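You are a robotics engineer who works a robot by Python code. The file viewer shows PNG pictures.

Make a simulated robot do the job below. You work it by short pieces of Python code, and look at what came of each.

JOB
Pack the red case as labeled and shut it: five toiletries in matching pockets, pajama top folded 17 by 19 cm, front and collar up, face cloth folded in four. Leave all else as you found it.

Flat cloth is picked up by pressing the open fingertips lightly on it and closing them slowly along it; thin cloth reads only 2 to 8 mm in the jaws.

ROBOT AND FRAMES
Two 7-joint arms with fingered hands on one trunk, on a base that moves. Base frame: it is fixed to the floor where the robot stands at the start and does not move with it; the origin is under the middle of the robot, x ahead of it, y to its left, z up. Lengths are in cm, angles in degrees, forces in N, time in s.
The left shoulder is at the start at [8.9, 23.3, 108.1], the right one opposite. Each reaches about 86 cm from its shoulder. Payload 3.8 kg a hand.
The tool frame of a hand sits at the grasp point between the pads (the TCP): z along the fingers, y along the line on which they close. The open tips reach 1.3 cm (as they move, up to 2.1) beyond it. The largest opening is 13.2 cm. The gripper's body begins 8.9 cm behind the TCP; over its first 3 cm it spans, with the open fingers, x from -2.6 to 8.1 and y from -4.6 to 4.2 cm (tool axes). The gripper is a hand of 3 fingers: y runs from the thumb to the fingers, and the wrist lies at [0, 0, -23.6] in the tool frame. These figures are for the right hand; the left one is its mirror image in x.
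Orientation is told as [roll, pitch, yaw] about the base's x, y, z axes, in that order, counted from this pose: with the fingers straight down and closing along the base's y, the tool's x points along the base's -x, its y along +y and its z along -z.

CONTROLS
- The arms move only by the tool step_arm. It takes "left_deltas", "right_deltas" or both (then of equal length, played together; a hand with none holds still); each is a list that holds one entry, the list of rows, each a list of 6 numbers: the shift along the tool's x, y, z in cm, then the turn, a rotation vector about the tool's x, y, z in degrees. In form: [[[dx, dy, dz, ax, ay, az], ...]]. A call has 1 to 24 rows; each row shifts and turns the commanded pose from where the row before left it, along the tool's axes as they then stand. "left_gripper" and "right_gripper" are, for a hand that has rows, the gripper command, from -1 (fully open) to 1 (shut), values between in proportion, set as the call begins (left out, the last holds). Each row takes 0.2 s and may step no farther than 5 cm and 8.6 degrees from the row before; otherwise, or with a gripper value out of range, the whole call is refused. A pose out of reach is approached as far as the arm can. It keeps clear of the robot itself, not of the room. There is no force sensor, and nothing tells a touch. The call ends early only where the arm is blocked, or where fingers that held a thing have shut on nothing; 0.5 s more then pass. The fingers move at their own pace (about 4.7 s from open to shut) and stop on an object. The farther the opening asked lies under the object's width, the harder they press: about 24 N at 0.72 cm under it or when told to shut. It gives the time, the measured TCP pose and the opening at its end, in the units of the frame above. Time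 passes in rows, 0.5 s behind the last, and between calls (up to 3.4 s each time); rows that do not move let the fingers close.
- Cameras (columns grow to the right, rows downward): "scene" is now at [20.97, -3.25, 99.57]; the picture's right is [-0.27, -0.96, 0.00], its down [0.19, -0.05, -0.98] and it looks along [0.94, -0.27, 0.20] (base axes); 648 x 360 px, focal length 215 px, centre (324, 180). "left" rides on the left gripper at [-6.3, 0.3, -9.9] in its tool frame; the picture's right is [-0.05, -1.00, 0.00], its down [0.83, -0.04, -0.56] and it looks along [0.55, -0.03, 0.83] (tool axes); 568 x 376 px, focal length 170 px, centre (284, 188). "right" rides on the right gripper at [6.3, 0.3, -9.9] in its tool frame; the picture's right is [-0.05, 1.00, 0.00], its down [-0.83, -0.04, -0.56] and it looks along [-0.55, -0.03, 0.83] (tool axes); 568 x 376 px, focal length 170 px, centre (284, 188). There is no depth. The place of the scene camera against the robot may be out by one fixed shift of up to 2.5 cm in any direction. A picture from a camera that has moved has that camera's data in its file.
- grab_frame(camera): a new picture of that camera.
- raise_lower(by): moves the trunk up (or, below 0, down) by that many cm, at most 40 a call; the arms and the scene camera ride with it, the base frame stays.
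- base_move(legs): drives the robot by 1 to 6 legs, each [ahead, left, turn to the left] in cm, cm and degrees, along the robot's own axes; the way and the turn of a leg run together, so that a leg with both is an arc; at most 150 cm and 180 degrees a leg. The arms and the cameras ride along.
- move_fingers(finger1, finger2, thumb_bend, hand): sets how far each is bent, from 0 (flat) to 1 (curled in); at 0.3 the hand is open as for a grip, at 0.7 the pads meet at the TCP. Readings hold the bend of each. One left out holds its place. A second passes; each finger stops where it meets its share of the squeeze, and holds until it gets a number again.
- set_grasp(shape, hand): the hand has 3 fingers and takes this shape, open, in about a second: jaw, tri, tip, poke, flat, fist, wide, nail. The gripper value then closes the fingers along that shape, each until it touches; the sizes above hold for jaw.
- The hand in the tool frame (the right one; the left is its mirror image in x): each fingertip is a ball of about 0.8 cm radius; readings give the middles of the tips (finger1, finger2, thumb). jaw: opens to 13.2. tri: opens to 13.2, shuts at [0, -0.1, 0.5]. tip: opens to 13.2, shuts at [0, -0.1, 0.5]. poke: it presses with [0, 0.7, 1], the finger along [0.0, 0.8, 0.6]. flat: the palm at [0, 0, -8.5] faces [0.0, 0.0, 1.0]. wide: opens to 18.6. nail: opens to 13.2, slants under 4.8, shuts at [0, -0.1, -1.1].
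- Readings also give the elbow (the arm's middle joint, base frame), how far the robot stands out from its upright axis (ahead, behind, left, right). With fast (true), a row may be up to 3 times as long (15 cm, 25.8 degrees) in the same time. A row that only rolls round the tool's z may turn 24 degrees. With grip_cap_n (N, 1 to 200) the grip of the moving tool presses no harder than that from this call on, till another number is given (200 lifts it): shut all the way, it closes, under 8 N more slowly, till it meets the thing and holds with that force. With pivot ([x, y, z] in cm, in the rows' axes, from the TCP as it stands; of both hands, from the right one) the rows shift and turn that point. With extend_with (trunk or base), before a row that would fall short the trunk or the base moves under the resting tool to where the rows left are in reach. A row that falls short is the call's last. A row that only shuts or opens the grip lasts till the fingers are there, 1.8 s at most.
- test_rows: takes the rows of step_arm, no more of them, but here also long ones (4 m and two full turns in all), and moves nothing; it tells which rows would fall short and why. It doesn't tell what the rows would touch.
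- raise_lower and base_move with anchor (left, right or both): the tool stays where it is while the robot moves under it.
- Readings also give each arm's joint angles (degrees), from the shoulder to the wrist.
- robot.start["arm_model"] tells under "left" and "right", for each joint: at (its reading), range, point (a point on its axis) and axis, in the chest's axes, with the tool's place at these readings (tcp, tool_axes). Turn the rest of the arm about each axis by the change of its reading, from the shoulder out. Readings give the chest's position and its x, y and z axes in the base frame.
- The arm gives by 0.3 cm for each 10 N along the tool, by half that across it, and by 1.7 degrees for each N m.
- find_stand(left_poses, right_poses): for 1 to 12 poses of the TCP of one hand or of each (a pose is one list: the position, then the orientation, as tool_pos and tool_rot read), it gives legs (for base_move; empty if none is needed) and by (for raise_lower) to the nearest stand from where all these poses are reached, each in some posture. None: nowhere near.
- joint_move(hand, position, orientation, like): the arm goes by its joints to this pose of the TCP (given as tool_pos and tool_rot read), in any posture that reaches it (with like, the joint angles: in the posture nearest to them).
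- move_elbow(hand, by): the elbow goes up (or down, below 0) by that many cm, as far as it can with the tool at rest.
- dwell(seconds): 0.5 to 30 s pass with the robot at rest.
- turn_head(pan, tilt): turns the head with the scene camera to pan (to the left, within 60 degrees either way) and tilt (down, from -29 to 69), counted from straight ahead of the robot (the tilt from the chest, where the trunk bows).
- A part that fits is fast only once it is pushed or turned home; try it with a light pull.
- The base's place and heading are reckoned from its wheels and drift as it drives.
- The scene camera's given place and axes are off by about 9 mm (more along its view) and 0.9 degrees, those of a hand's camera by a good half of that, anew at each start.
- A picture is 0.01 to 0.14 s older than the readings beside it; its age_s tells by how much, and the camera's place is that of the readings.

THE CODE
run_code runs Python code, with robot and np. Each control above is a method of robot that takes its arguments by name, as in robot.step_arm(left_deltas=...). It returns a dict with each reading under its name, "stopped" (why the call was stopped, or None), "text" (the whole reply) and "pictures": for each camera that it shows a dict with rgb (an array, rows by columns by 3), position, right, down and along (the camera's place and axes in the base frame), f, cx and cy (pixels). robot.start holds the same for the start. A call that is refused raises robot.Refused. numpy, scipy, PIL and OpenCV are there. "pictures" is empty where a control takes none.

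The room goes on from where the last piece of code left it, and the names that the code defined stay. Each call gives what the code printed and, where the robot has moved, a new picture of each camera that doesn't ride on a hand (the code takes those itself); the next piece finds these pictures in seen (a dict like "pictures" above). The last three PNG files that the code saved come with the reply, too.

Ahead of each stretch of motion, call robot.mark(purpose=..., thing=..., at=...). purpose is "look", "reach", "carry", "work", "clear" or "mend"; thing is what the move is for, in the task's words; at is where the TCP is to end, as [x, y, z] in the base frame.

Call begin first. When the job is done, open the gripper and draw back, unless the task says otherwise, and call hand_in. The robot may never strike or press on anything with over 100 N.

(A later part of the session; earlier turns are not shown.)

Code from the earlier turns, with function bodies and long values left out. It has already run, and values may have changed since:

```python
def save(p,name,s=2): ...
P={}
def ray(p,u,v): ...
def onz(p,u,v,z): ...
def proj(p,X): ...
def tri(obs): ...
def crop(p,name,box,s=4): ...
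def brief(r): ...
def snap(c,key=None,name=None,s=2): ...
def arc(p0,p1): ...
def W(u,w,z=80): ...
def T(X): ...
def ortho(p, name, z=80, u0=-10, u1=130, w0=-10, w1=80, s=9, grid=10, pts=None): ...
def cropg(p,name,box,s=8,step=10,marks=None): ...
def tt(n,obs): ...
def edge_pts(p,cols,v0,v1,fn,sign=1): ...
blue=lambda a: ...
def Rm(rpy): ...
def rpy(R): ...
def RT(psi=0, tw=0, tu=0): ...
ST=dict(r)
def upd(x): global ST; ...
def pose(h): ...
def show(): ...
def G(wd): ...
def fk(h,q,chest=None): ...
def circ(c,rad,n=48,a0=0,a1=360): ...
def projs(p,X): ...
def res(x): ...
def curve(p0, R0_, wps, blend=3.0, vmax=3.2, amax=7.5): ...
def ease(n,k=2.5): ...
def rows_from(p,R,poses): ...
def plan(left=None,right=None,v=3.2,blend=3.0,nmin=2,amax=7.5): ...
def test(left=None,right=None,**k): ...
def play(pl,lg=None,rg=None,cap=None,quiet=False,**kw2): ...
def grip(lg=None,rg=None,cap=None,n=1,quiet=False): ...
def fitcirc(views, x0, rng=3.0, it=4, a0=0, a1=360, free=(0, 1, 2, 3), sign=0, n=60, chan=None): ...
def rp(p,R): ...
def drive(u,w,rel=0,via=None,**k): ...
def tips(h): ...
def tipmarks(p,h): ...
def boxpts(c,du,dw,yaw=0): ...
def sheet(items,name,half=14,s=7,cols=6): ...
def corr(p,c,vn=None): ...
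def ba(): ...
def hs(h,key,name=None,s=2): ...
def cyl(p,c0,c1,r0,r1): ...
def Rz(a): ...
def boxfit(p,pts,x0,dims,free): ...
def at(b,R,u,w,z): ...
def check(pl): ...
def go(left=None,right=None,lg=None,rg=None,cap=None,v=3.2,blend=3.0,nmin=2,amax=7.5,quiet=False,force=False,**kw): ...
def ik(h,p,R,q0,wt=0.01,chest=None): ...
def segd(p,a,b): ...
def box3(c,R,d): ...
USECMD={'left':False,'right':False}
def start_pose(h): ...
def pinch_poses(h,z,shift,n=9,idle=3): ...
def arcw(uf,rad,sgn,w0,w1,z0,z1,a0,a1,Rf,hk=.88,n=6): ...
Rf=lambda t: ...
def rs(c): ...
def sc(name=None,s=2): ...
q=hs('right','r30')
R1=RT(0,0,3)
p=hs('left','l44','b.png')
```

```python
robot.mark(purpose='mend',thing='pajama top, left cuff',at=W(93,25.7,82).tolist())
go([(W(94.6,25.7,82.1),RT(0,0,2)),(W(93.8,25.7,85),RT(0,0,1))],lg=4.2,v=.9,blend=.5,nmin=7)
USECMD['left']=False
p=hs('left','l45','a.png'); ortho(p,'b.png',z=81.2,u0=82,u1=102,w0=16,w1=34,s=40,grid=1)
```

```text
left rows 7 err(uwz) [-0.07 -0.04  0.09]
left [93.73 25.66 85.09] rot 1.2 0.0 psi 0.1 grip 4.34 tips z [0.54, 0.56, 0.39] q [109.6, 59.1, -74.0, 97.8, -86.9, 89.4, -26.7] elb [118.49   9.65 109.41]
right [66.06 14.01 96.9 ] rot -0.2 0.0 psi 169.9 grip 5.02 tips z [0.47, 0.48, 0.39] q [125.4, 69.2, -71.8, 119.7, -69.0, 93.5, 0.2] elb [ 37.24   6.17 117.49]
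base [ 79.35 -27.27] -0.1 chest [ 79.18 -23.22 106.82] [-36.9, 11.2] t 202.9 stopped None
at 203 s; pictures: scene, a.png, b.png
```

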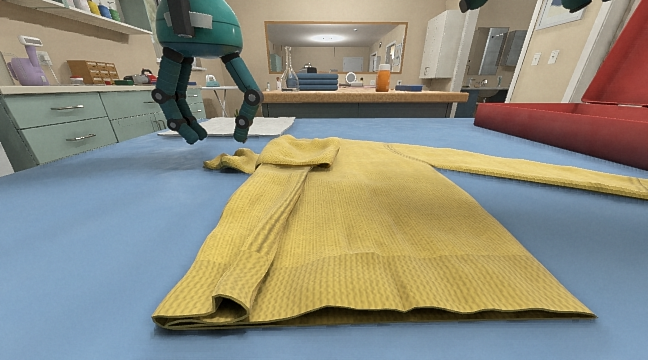

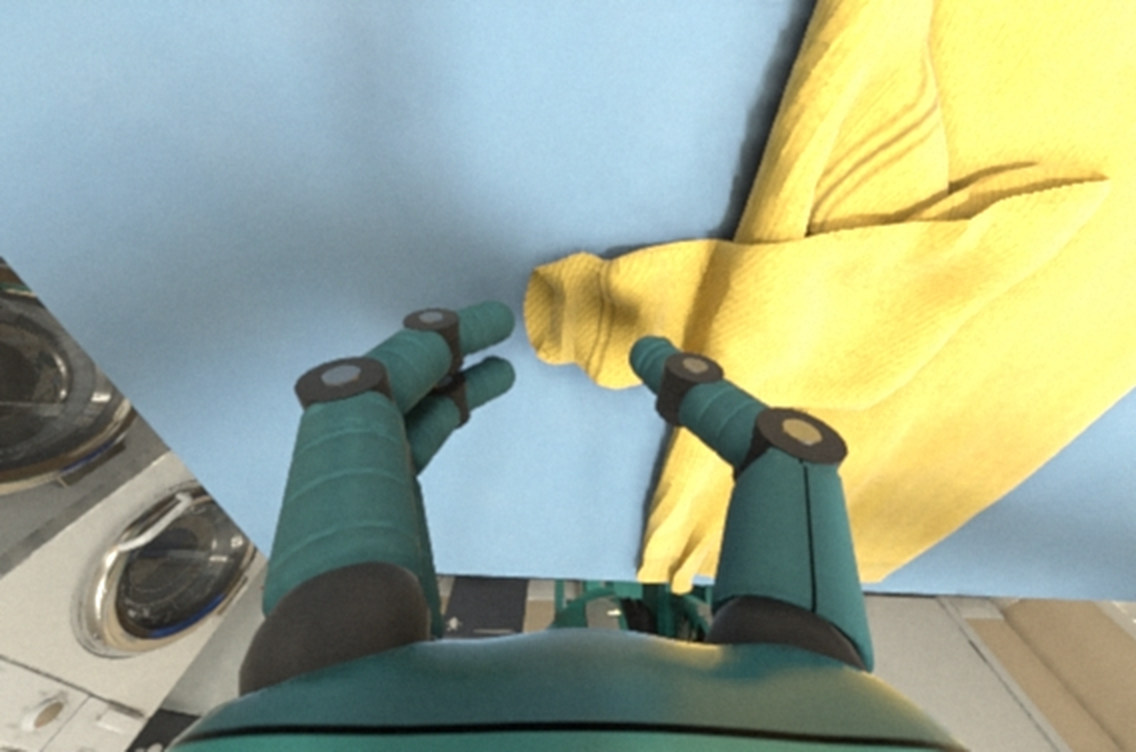

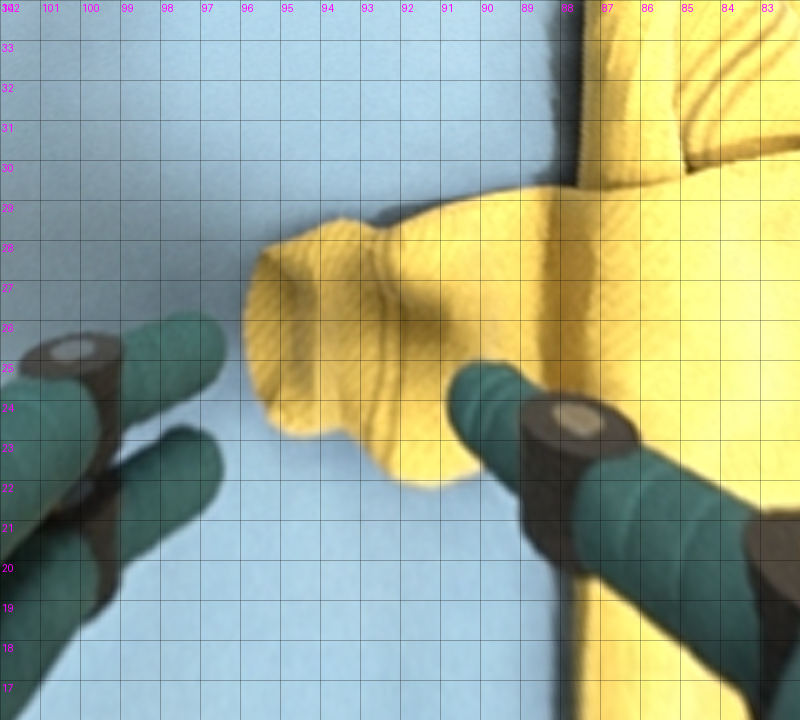

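```python
R1=RT(0,0,2)
go([(W(92.45,25.7,81.7),R1)],v=1.1)
USECMD['left']=True
play({'left':pinch_poses('left',81.75,-0.8,n=8,idle=2)},lg=0,cap=20); print(ST['left_fingertips'])
p=hs('left','l46','a.png')
```

```text
left rows 6 err(uwz) [0.02 0.01 0.32]
left [92.47 25.71 82.02] rot 1.5 -0.1 psi 0.1 grip 4.22 tips z [0.54, 0.56, 0.35] q [107.4, 56.2, -75.4, 96.8, -89.9, 87.1, -25.3] elb [117.38  10.24 107.79]
right [66.06 13.97 96.9 ] rot -0.2 0.0 psi 169.9 grip 5.02 tips z [0.47, 0.48, 0.39] q [125.4, 69.2, -71.8, 119.7, -69.0, 93.5, 0.2] elb [ 37.24   6.17 117.49]
base [ 79.35 -27.27] -0.1 chest [ 79.18 -23.27 106.82] [-36.9, 11.2] t 204.6 stopped None
left rows 10 err(uwz) [-0.07  0.01  0.32]
left [91.58 25.71 82.07] rot 1.5 -0.1 psi 0.1 grip 0.0 tips z [0.59, 0.58, 0.43] q [107.8, 54.8, -75.4, 96.2, -90.0, 87.4, -24.6] elb [116.68  10.61 107.7 ]
right [66.05 13.97 96.9 ] rot -0.2 0.0 psi 169.9 grip 5.02 tips z [0.47, 0.48, 0.39] q [125.4, 69.2, -71.8, 119.7, -69.0, 93.5, 0.2] elb [ 37.24   6.17 117.49]
base [ 79.35 -27.27] -0.1 chest [ 79.17 -23.26 106.82] [-36.9, 11.2] t 207.1 stopped None
[[-1.23, 0.63, 0.59], [1.16, 0.54, 0.58], [0.01, -0.87, 0.43]]
at 207 s; pictures: scene, a.png
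```

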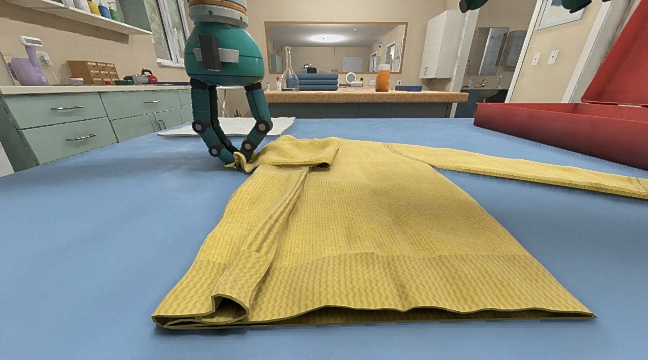

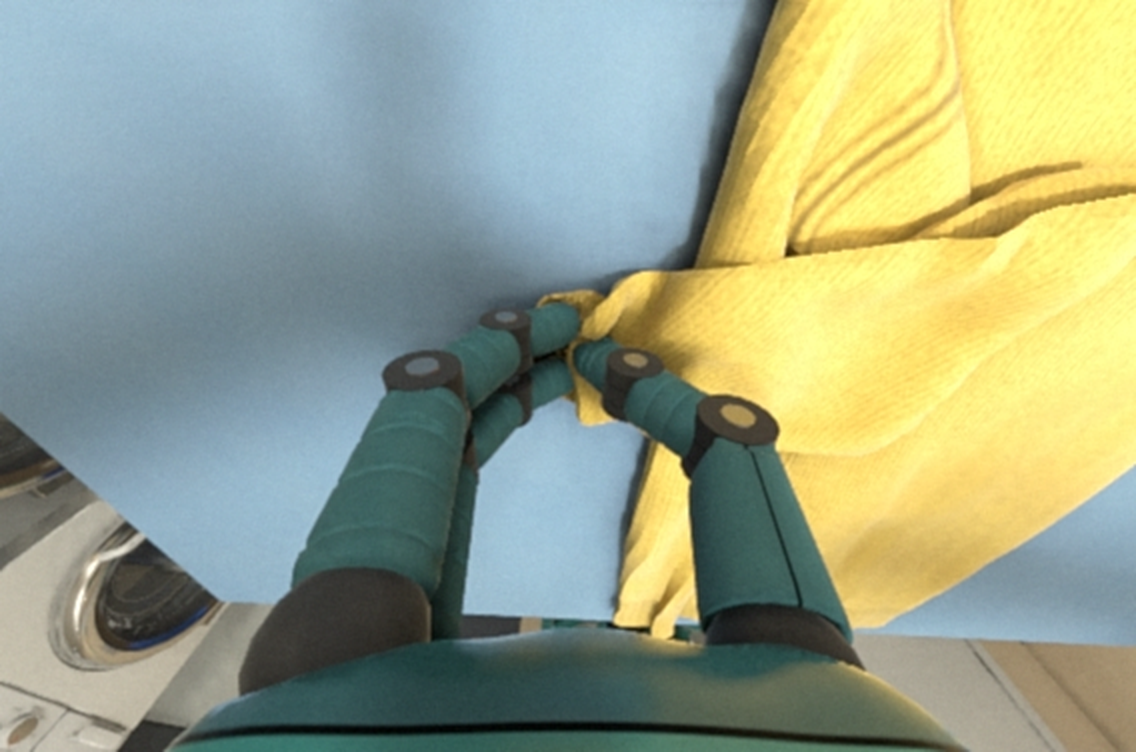

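```python
robot.mark(purpose='work',thing='pajama top, left cuff',at=W(80.5,23.5,85).tolist())
go([(W(90,25.5,87),RT(0)),(W(86,24.8,88.3),RT(3,0,5)),(W(80.3,23.3,85.3),RT(10,0,12))],v=1.4,blend=2)
USECMD['left']=False
p=hs('left','l47','a.png'); sc('b.png')
```

```text
left rows 15 err(uwz) [ 0.09 -0.02 -0.01]
left [80.39 23.28 85.29] rot 11.5 -2.1 psi 9.6 grip 0.0 tips z [0.65, 0.55, 0.44] q [118.6, 33.3, -79.5, 84.8, -88.0, 97.7, -3.3] elb [103.81  13.65 110.08]
right [66.06 14.02 96.94] rot -0.2 0.0 psi 169.9 grip 5.02 tips z [0.47, 0.48, 0.39] q [125.2, 69.1, -71.9, 119.7, -69.1, 93.4, 0.1] elb [ 37.24   6.16 117.69]
base [ 79.35 -27.27] -0.1 chest [ 79.17 -23.26 106.96] [-36.9, 11.2] t 210.5 stopped None
at 210 s; pictures: scene, a.png, b.png
```

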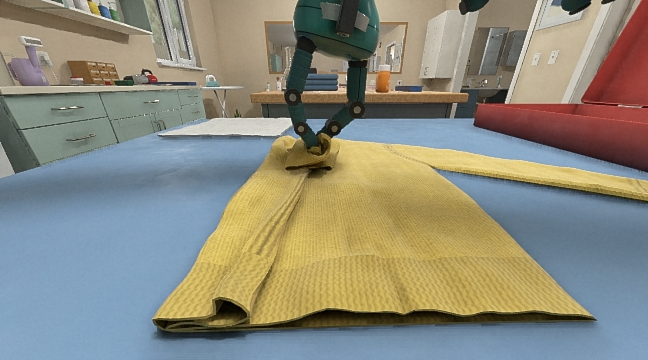

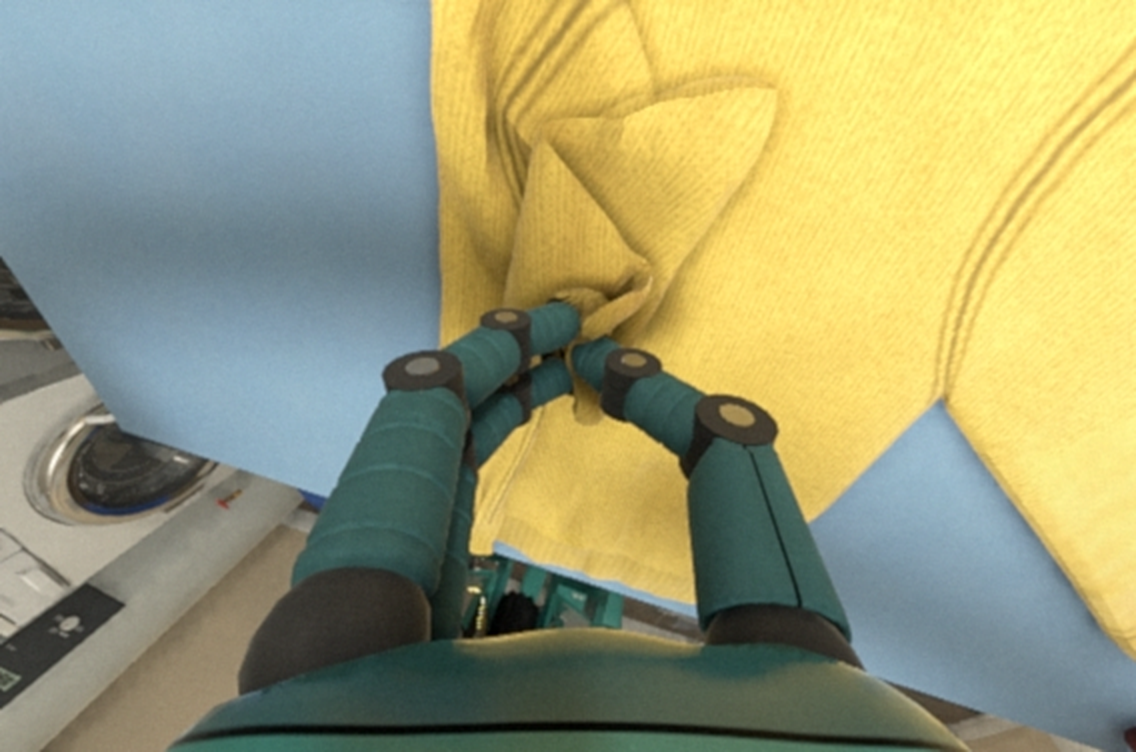

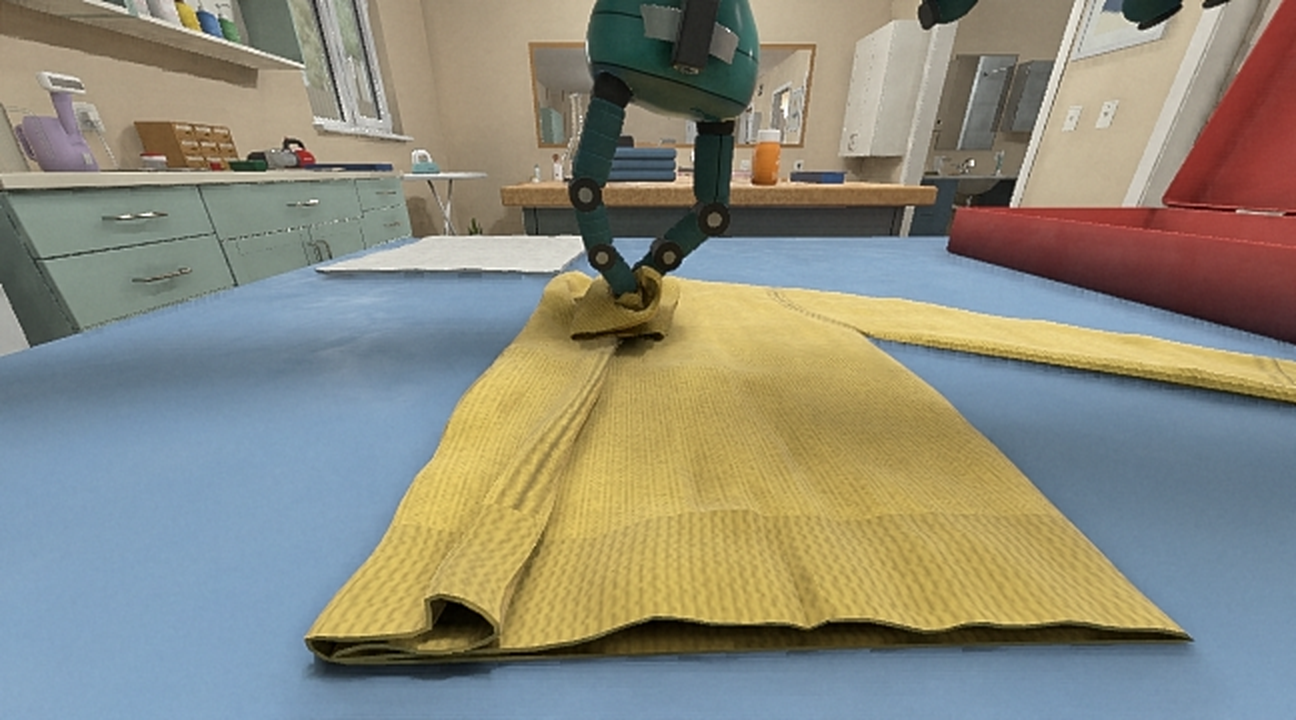

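```python
robot.mark(purpose='clear',thing='pajama top, left cuff',at=W(78,22.5,90).tolist())
go([(W(78.0,22.7,85.2),RT(10,0,8))],lg=3.2,v=.7,nmin=6,quiet=True)
robot.mark(purpose='reach',thing='pajama top, right sleeve and hem corner',at=W(54.2,25.2,82).tolist())
R1=RT(-5,0,1.5); R2=RT(141)
go([(W(78,22,90),RT(5)),(W(75,12,93),RT(0)),(W(67.5,5.9,87),R1)],[(W(55,24,93),R2),(W(54.2,25.2,87),R2)],lg=4.0,rg=5.0,v=2.6,blend=3)
p=hs('left','l48'); S=sc('c.png'); ortho(p,'a.png',z=80.8,u0=56,u1=92,w0=-2,w1=20,s=24,grid=2)
q=hs('right','r31'); ortho(q,'b.png',z=80.8,u0=38,u1=92,w0=0,w1=42,s=18,grid=2)
```

```text
left rows 13 err(uwz) [-0.01  0.05 -0.05]
right rows 13 err(uwz) [ 0.01 -0.01 -0.02]
left [67.49  5.95 86.95] rot 1.4 -0.2 psi -4.8 grip 3.97 tips z [0.6, 0.55, 0.47] q [123.1, 20.0, -74.9, 103.0, -84.6, 90.3, 14.6] elb [ 95.92  13.01 110.89]
right [54.21 25.19 86.98] rot 0.0 0.0 psi 141.1 grip 5.02 tips z [0.47, 0.48, 0.39] q [112.4, 76.0, -80.5, 101.5, -80.9, 84.7, -0.6] elb [ 33.16   4.04 112.91]
base [ 79.35 -27.27] -0.1 chest [ 79.16 -23.24 106.92] [-36.9, 11.2] t 214.9 stopped None
at 215 s; pictures: scene, c.png, a.png, b.png
```

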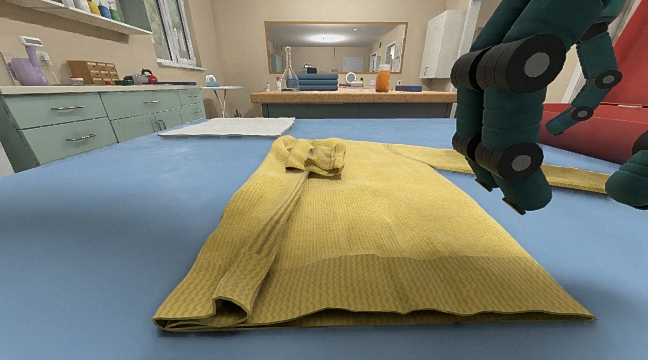

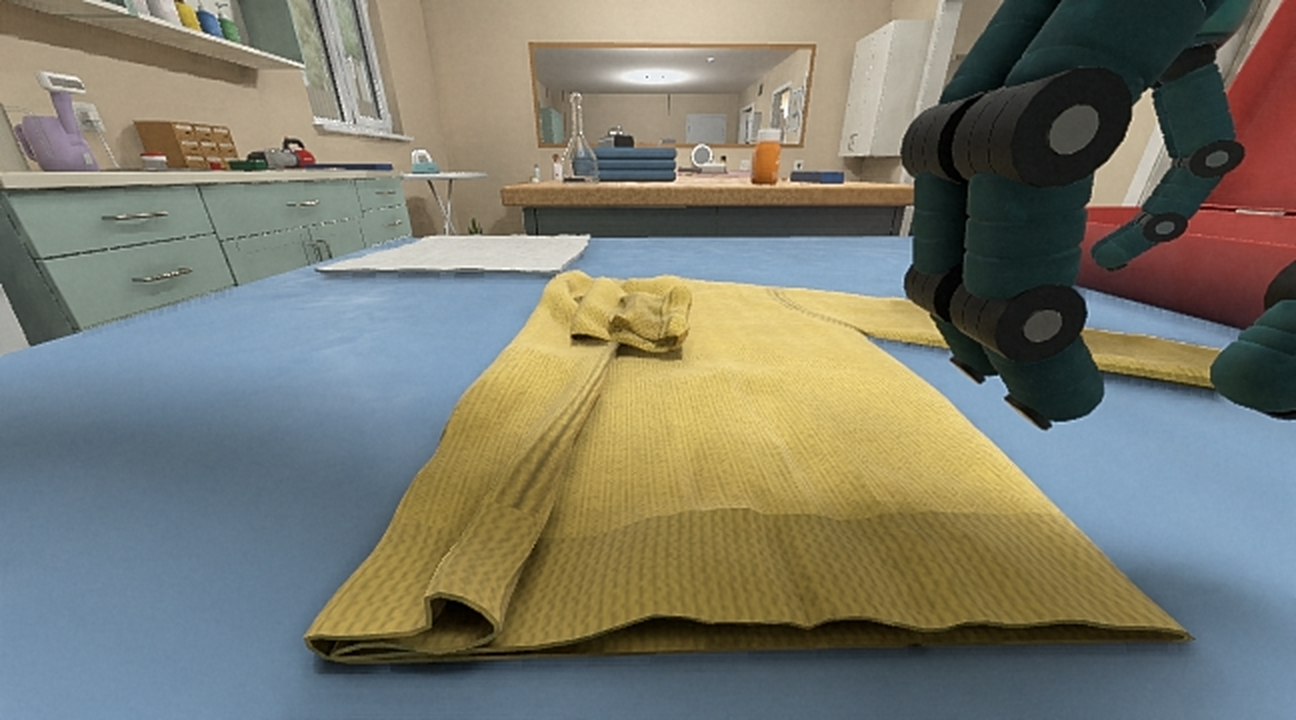

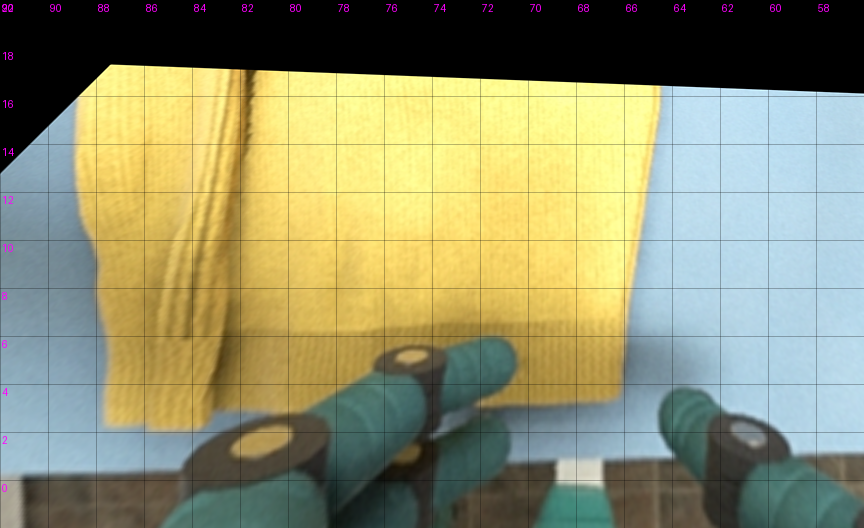

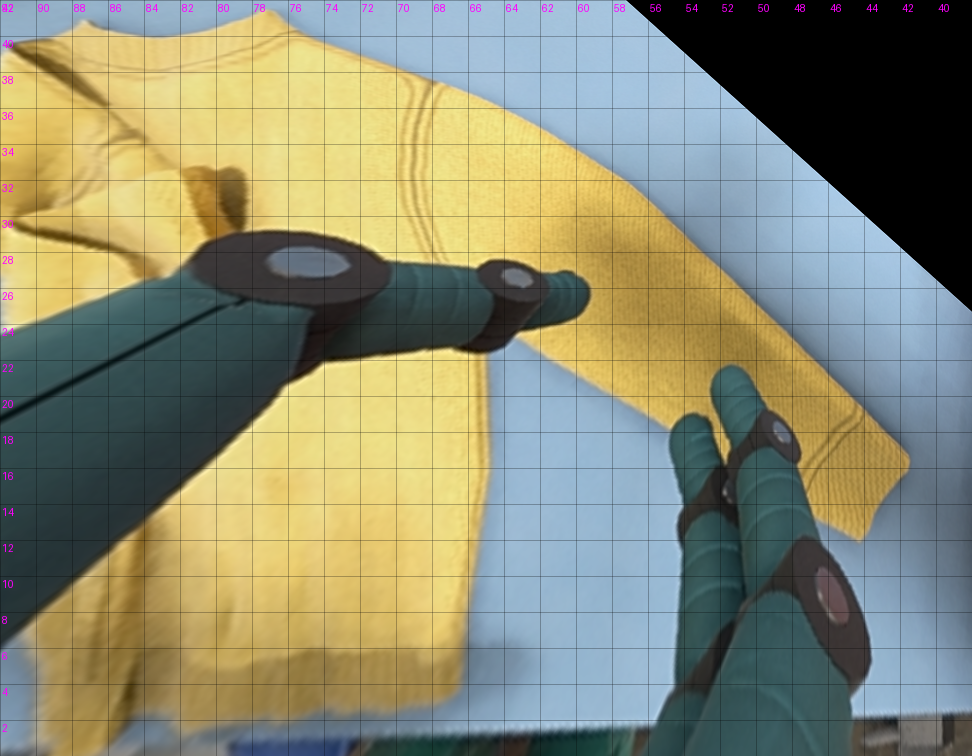

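```python
R2=RT(141,1,-1)
go([(W(67.3,5.75,81.7),R1)],[(W(54.2,25.5,81.7),R2)],v=1.3)
USECMD['left']=USECMD['right']=True
robot.mark(purpose='work',thing='pajama top, right side fold',at=W(82.5,27,85).tolist())
play({'left':pinch_poses('left',81.78,1.6,n=9,idle=3),'right':pinch_poses('right',81.75,-2.3)},lg=0,rg=0,cap=20); print(ST['left_fingertips'],ST['right_fingertips'])
p=hs('left','l49','a.png'); q=hs('right','r32','b.png'); sc('c.png')
```

```text
left rows 7 err(uwz) [-0.    0.01  0.13]
right rows 7 err(uwz) [-0.06 -0.07  0.31]
left [67.3   5.76 81.83] rot 1.4 0.3 psi -4.8 grip 4.03 tips z [0.47, 0.55, 0.47] q [118.7, 18.1, -79.3, 102.4, -89.8, 86.8, 14.7] elb [ 95.62  13.07 107.79]
right [54.14 25.43 82.01] rot 0.3 1.3 psi 141.0 grip 5.05 tips z [0.47, 0.48, 0.39] q [107.6, 74.0, -82.1, 101.8, -86.3, 79.7, 0.9] elb [ 33.37   4.7  110.8 ]
base [ 79.35 -27.27] -0.1 chest [ 79.19 -23.31 106.93] [-36.9, 11.2] t 216.8 stopped None
left rows 12 err(uwz) [ 0.04 -0.07  0.19]
right rows 12 err(uwz) [-0.04 -0.03  0.34]
left [68.93  5.82 81.97] rot 1.3 0.3 psi -4.9 grip 0.0 tips z [0.57, 0.59, 0.48] q [118.3, 21.0, -79.1, 105.9, -89.8, 86.8, 15.2] elb [ 97.23  13.36 107.9 ]
right [55.95 26.92 82.09] rot 0.2 1.3 psi 141.0 grip 0.0 tips z [0.61, 0.63, 0.46] q [109.9, 70.2, -83.7, 98.0, -85.5, 79.8, 1.1] elb [ 35.07   6.22 110.8 ]
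base [ 79.34 -27.26] -0.1 chest [ 79.2  -23.29 106.8 ] [-36.9, 11.2] t 219.8 stopped None
[[-1.13, 0.28, 0.57], [1.14, 0.29, 0.59], [-0.07, -0.69, 0.48]] [[1.18, 0.55, 0.61], [-1.18, 0.47, 0.63], [-0.01, -1.12, 0.46]]
at 222 s; pictures: scene, a.png, b.png, c.png
```

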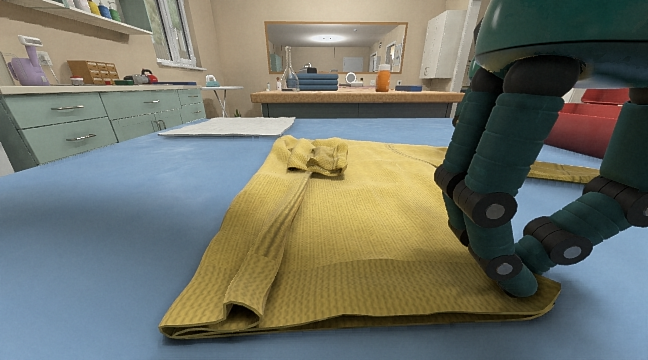

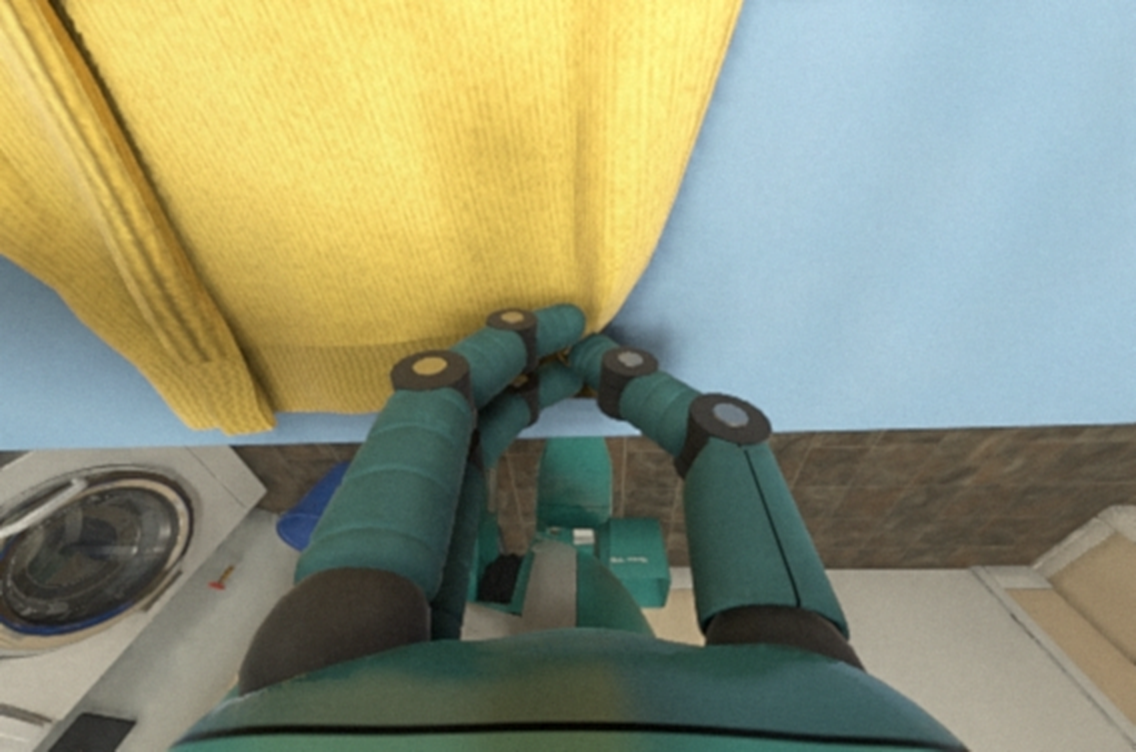

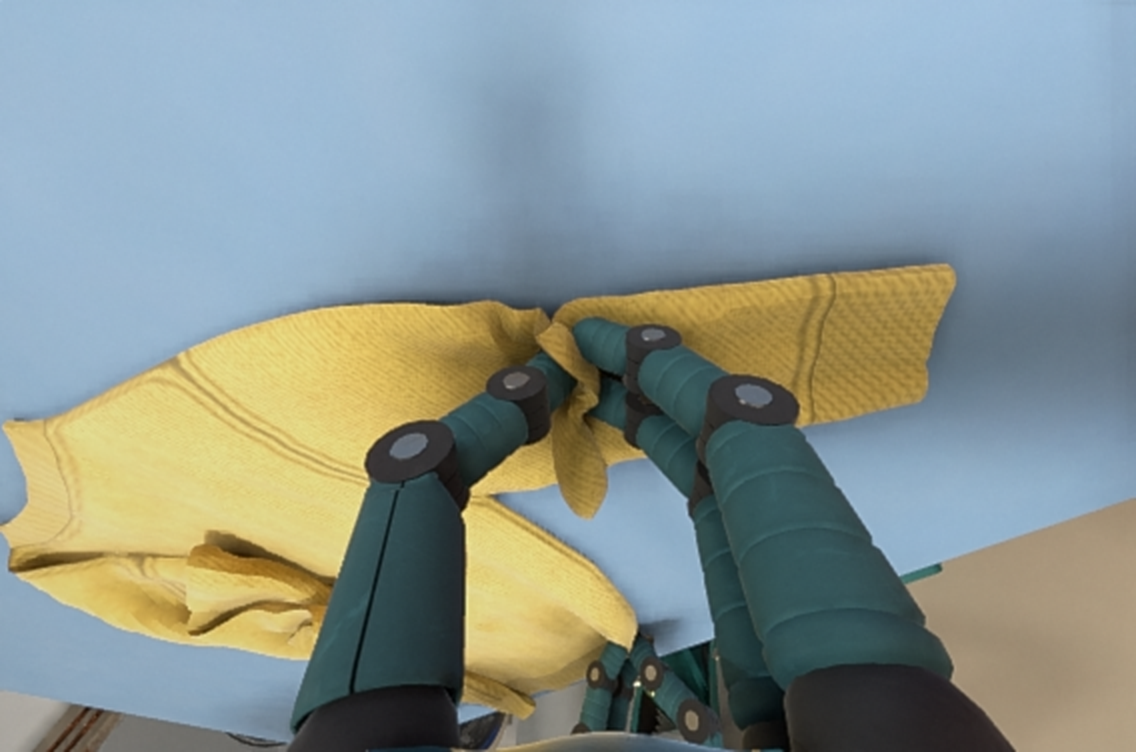

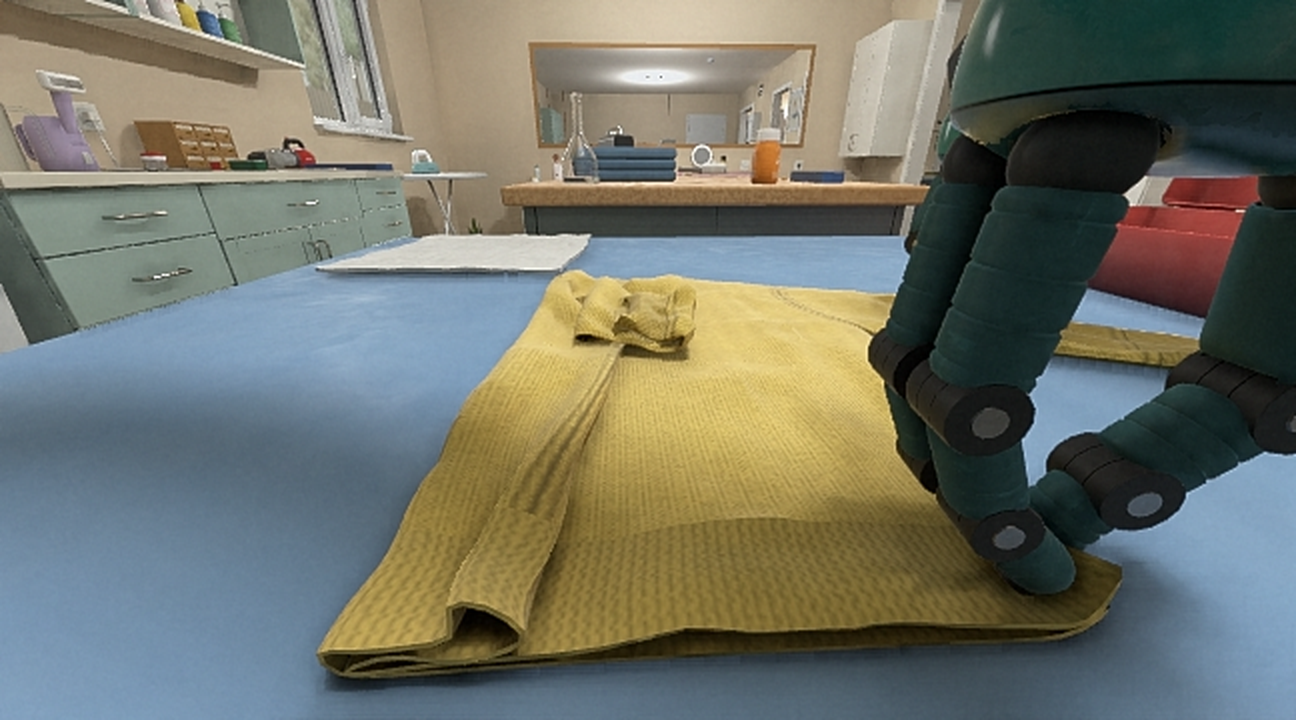

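```python
robot.mark(purpose='mend',thing='pajama top, right hem corner',at=W(68,5.8,82).tolist())
go([(W(68.9,5.8,83.2),R1),(W(68.0,5.8,84.6),R1)],lg=4.4,v=.7,blend=.5,nmin=8)
USECMD['left']=False
p=hs('left','l50','a.png'); ortho(p,'b.png',z=81.0,u0=60,u1=80,w0=-1,w1=15,s=40,grid=1); sc('c.png')
```

```text
left rows 8 err(uwz) [-0.03  0.03  0.05]
left [67.97  5.83 84.65] rot 1.3 0.3 psi -4.8 grip 4.4 tips z [0.51, 0.46, 0.41] q [120.8, 20.2, -76.6, 104.0, -86.7, 88.9, 14.8] elb [ 96.36  13.18 109.29]
right [55.98 26.96 82.04] rot 0.2 1.3 psi 141.0 grip 0.0 tips z [0.58, 0.52, 0.36] q [109.8, 70.2, -83.7, 98.0, -85.6, 79.7, 1.1] elb [ 35.07   6.22 110.8 ]
base [ 79.35 -27.27] -0.1 chest [ 79.2  -23.27 106.8 ] [-36.9, 11.2] t 224.6 stopped None
at 226 s; pictures: scene, a.png, b.png, c.png
```

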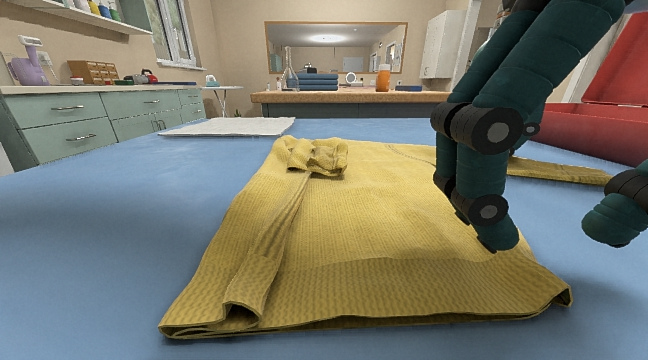

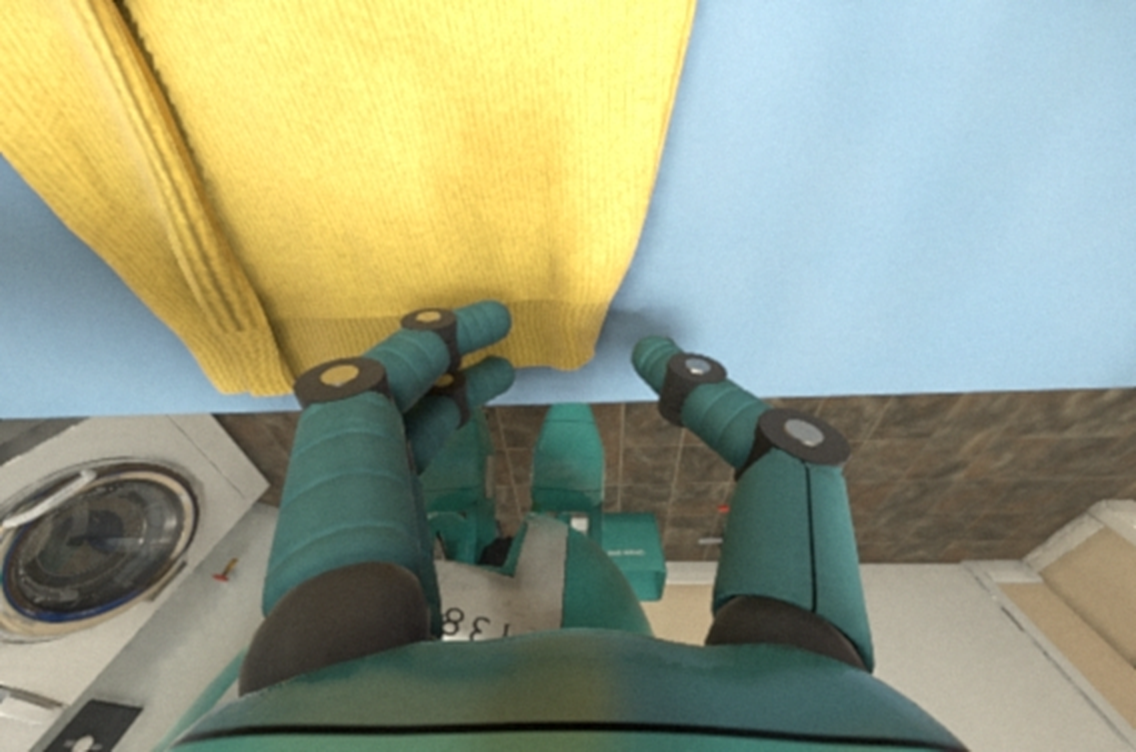

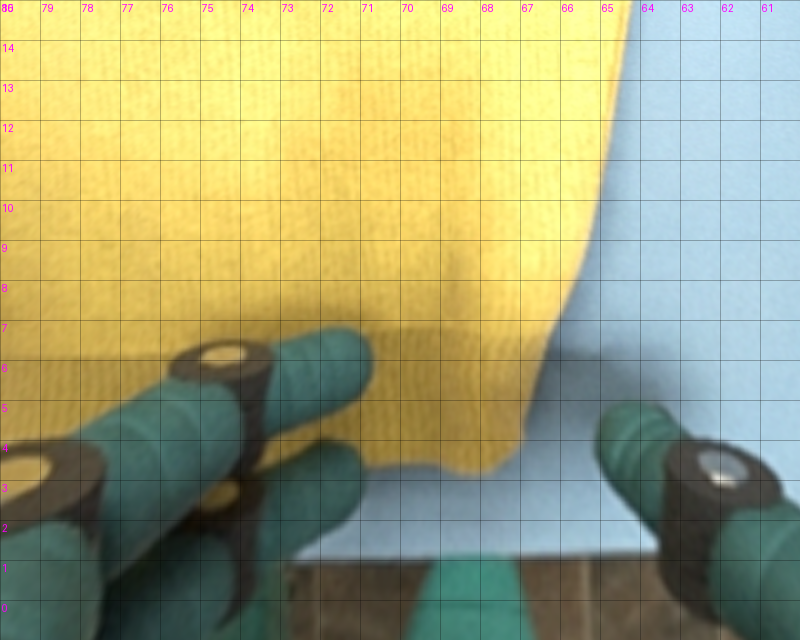

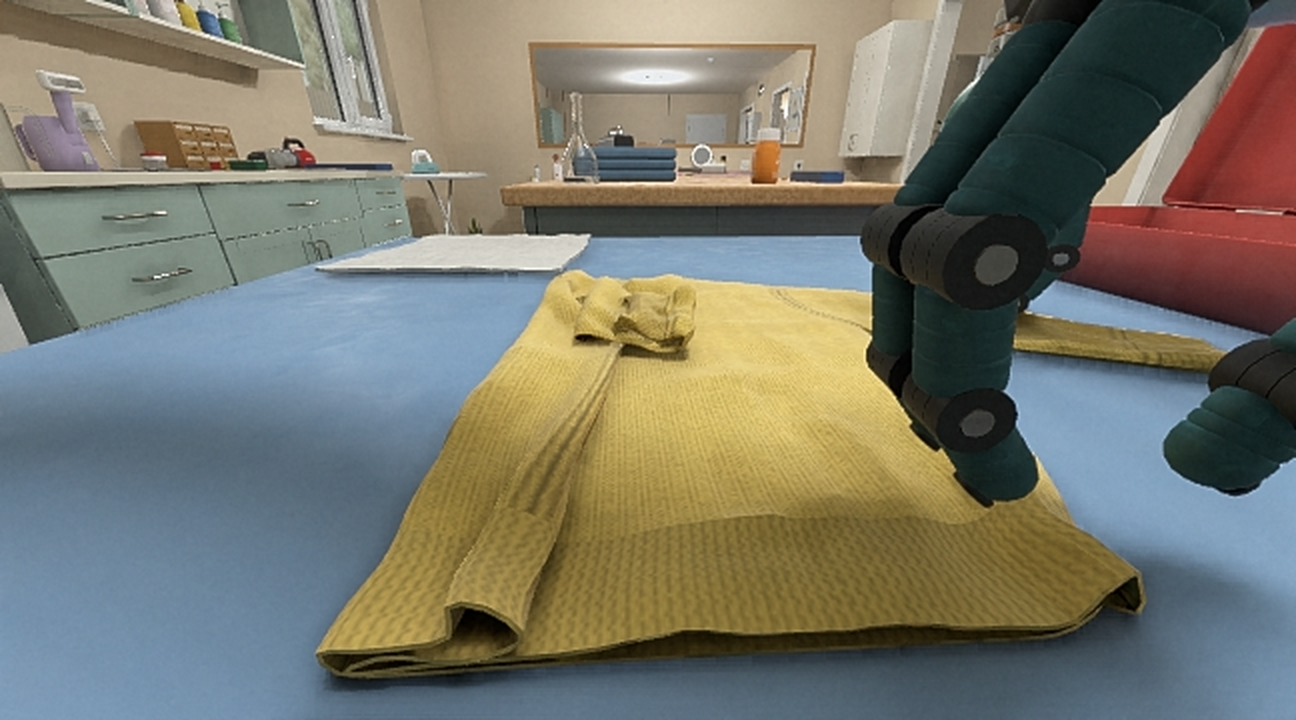

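```python
R1=RT(-5,0,2.5)
go([(W(68.9,6.1,81.65),R1)],lg=5.2,v=.8)
USECMD['left']=True
play({'left':pinch_poses('left',81.72,2.2,n=8,idle=3)},lg=0,cap=20); print(ST['left_fingertips'])
p=hs('left','l51','a.png'); sc('c.png')
```

```text
left rows 7 err(uwz) [-0.04 -0.03  0.23]
left [68.86  6.07 81.88] rot 2.5 0.2 psi -5.3 grip 5.18 tips z [0.45, 0.46, 0.42] q [118.6, 20.2, -79.4, 104.4, -89.4, 87.8, 14.2] elb [ 96.72  13.29 107.9 ]
right [55.98 26.95 82.04] rot 0.2 1.3 psi 141.0 grip 0.0 tips z [0.58, 0.52, 0.36] q [109.8, 70.2, -83.7, 98.0, -85.6, 79.7, 1.1] elb [ 35.07   6.22 110.8 ]
base [ 79.34 -27.26] -0.1 chest [ 79.2  -23.28 106.81] [-36.9, 11.2] t 231.9 stopped None
left rows 11 err(uwz) [ 0.01 -0.    0.31]
left [71.1   6.29 82.03] rot 2.8 0.3 psi -5.3 grip 0.0 tips z [0.55, 0.72, 0.59] q [118.6, 23.9, -80.2, 108.3, -88.8, 87.0, 14.3] elb [ 98.76  13.61 108.51]
right [55.98 26.95 82.04] rot 0.2 1.3 psi 141.0 grip 0.0 tips z [0.58, 0.52, 0.36] q [109.7, 70.1, -83.7, 97.9, -85.6, 79.6, 1.1] elb [ 35.07   6.22 110.8 ]
base [ 79.35 -27.27] -0.1 chest [ 79.22 -23.3  106.85] [-36.9, 11.2] t 234.8 stopped None
[[-1.25, 0.51, 0.55], [1.2, 0.41, 0.72], [0.08, -1.48, 0.59]]
at 235 s; pictures: scene, a.png, c.png
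```

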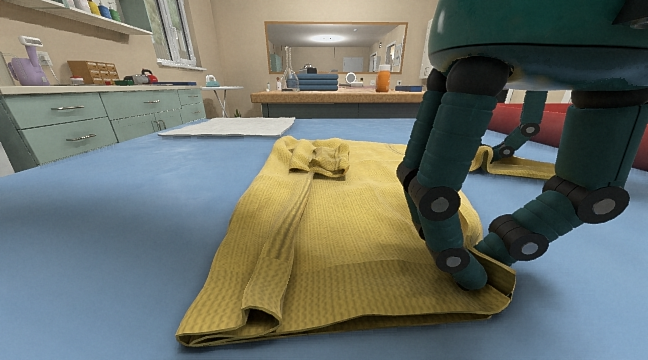

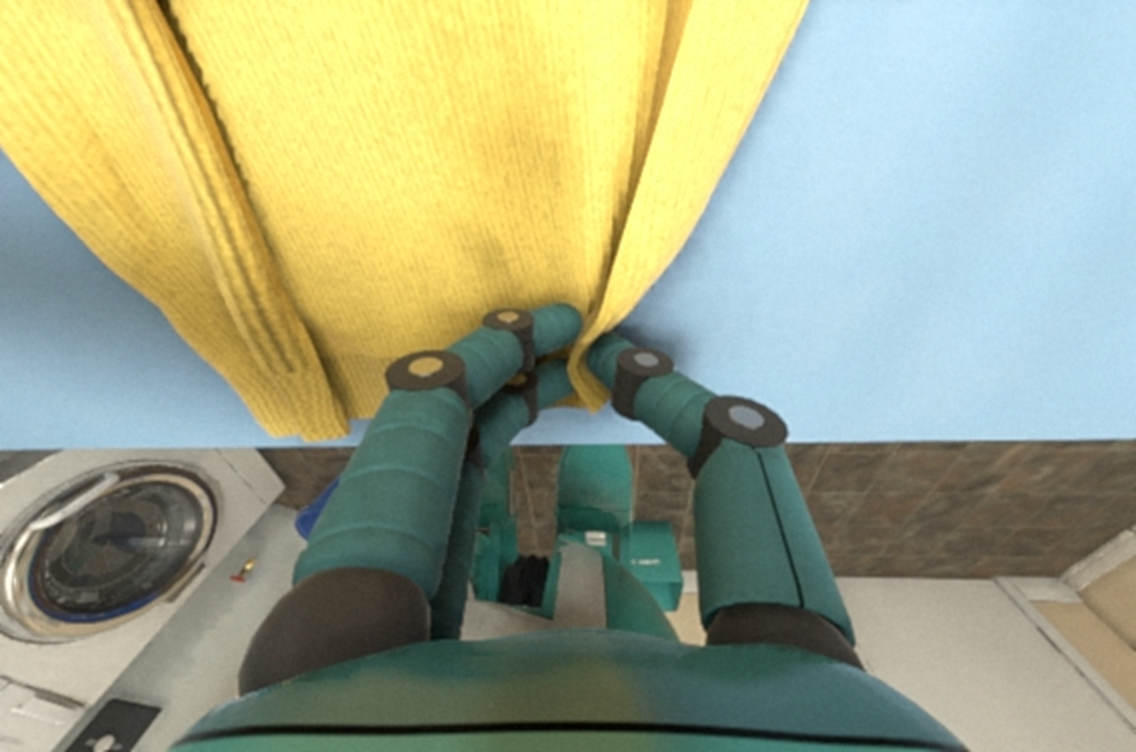

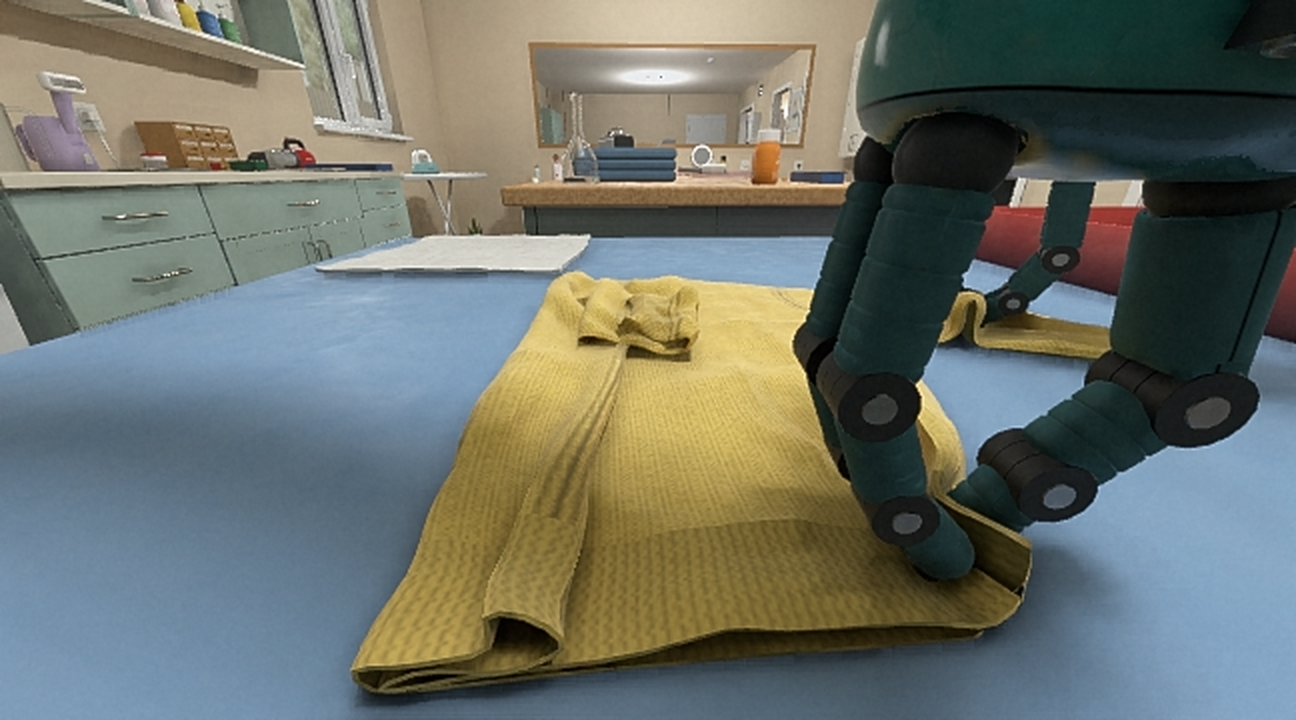

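```python
robot.mark(purpose='work',thing='pajama top, right side fold',at=W(82.5,27.5,86).tolist())
Lw=[(W(70.8,6.2,83.2),RT(-3,0,0)),(W(71.2,6.1,83.6),RT(0,0,-8))]
Rw=[(W(63,27.1,88.3),RT(152)),(W(70,27.3,93.2),RT(166)),(W(76,27.4,89.6),RT(177))]
go(Lw,Rw,v=1.7,blend=2)
USECMD['left']=USECMD['right']=False
q=hs('right','r33','a.png'); ortho(q,'b.png',z=81.2,u0=56,u1=96,w0=-2,w1=44,s=18,grid=2); sc('c.png')
```

```text
left rows 18 err(uwz) [-0.09  0.07  0.  ]
right rows 18 err(uwz) [ 0.02  0.03 -0.13]
left [71.11  6.17 83.6 ] rot -7.7 0.1 psi -0.4 grip 0.0 tips z [0.47, 0.56, 0.57] q [115.6, 31.2, -76.2, 116.6, -92.4, 80.9, 20.2] elb [103.15  13.82 107.99]
right [76.02 27.43 89.47] rot 0.2 0.1 psi 177.0 grip 0.0 tips z [0.58, 0.52, 0.36] q [121.7, 42.7, -79.2, 82.7, -80.6, 89.7, -20.4] elb [ 49.92  12.9  112.89]
base [ 79.35 -27.27] -0.1 chest [ 79.17 -23.22 106.81] [-36.9, 11.2] t 239.5 stopped None
at 240 s; pictures: scene, a.png, b.png, c.png
```

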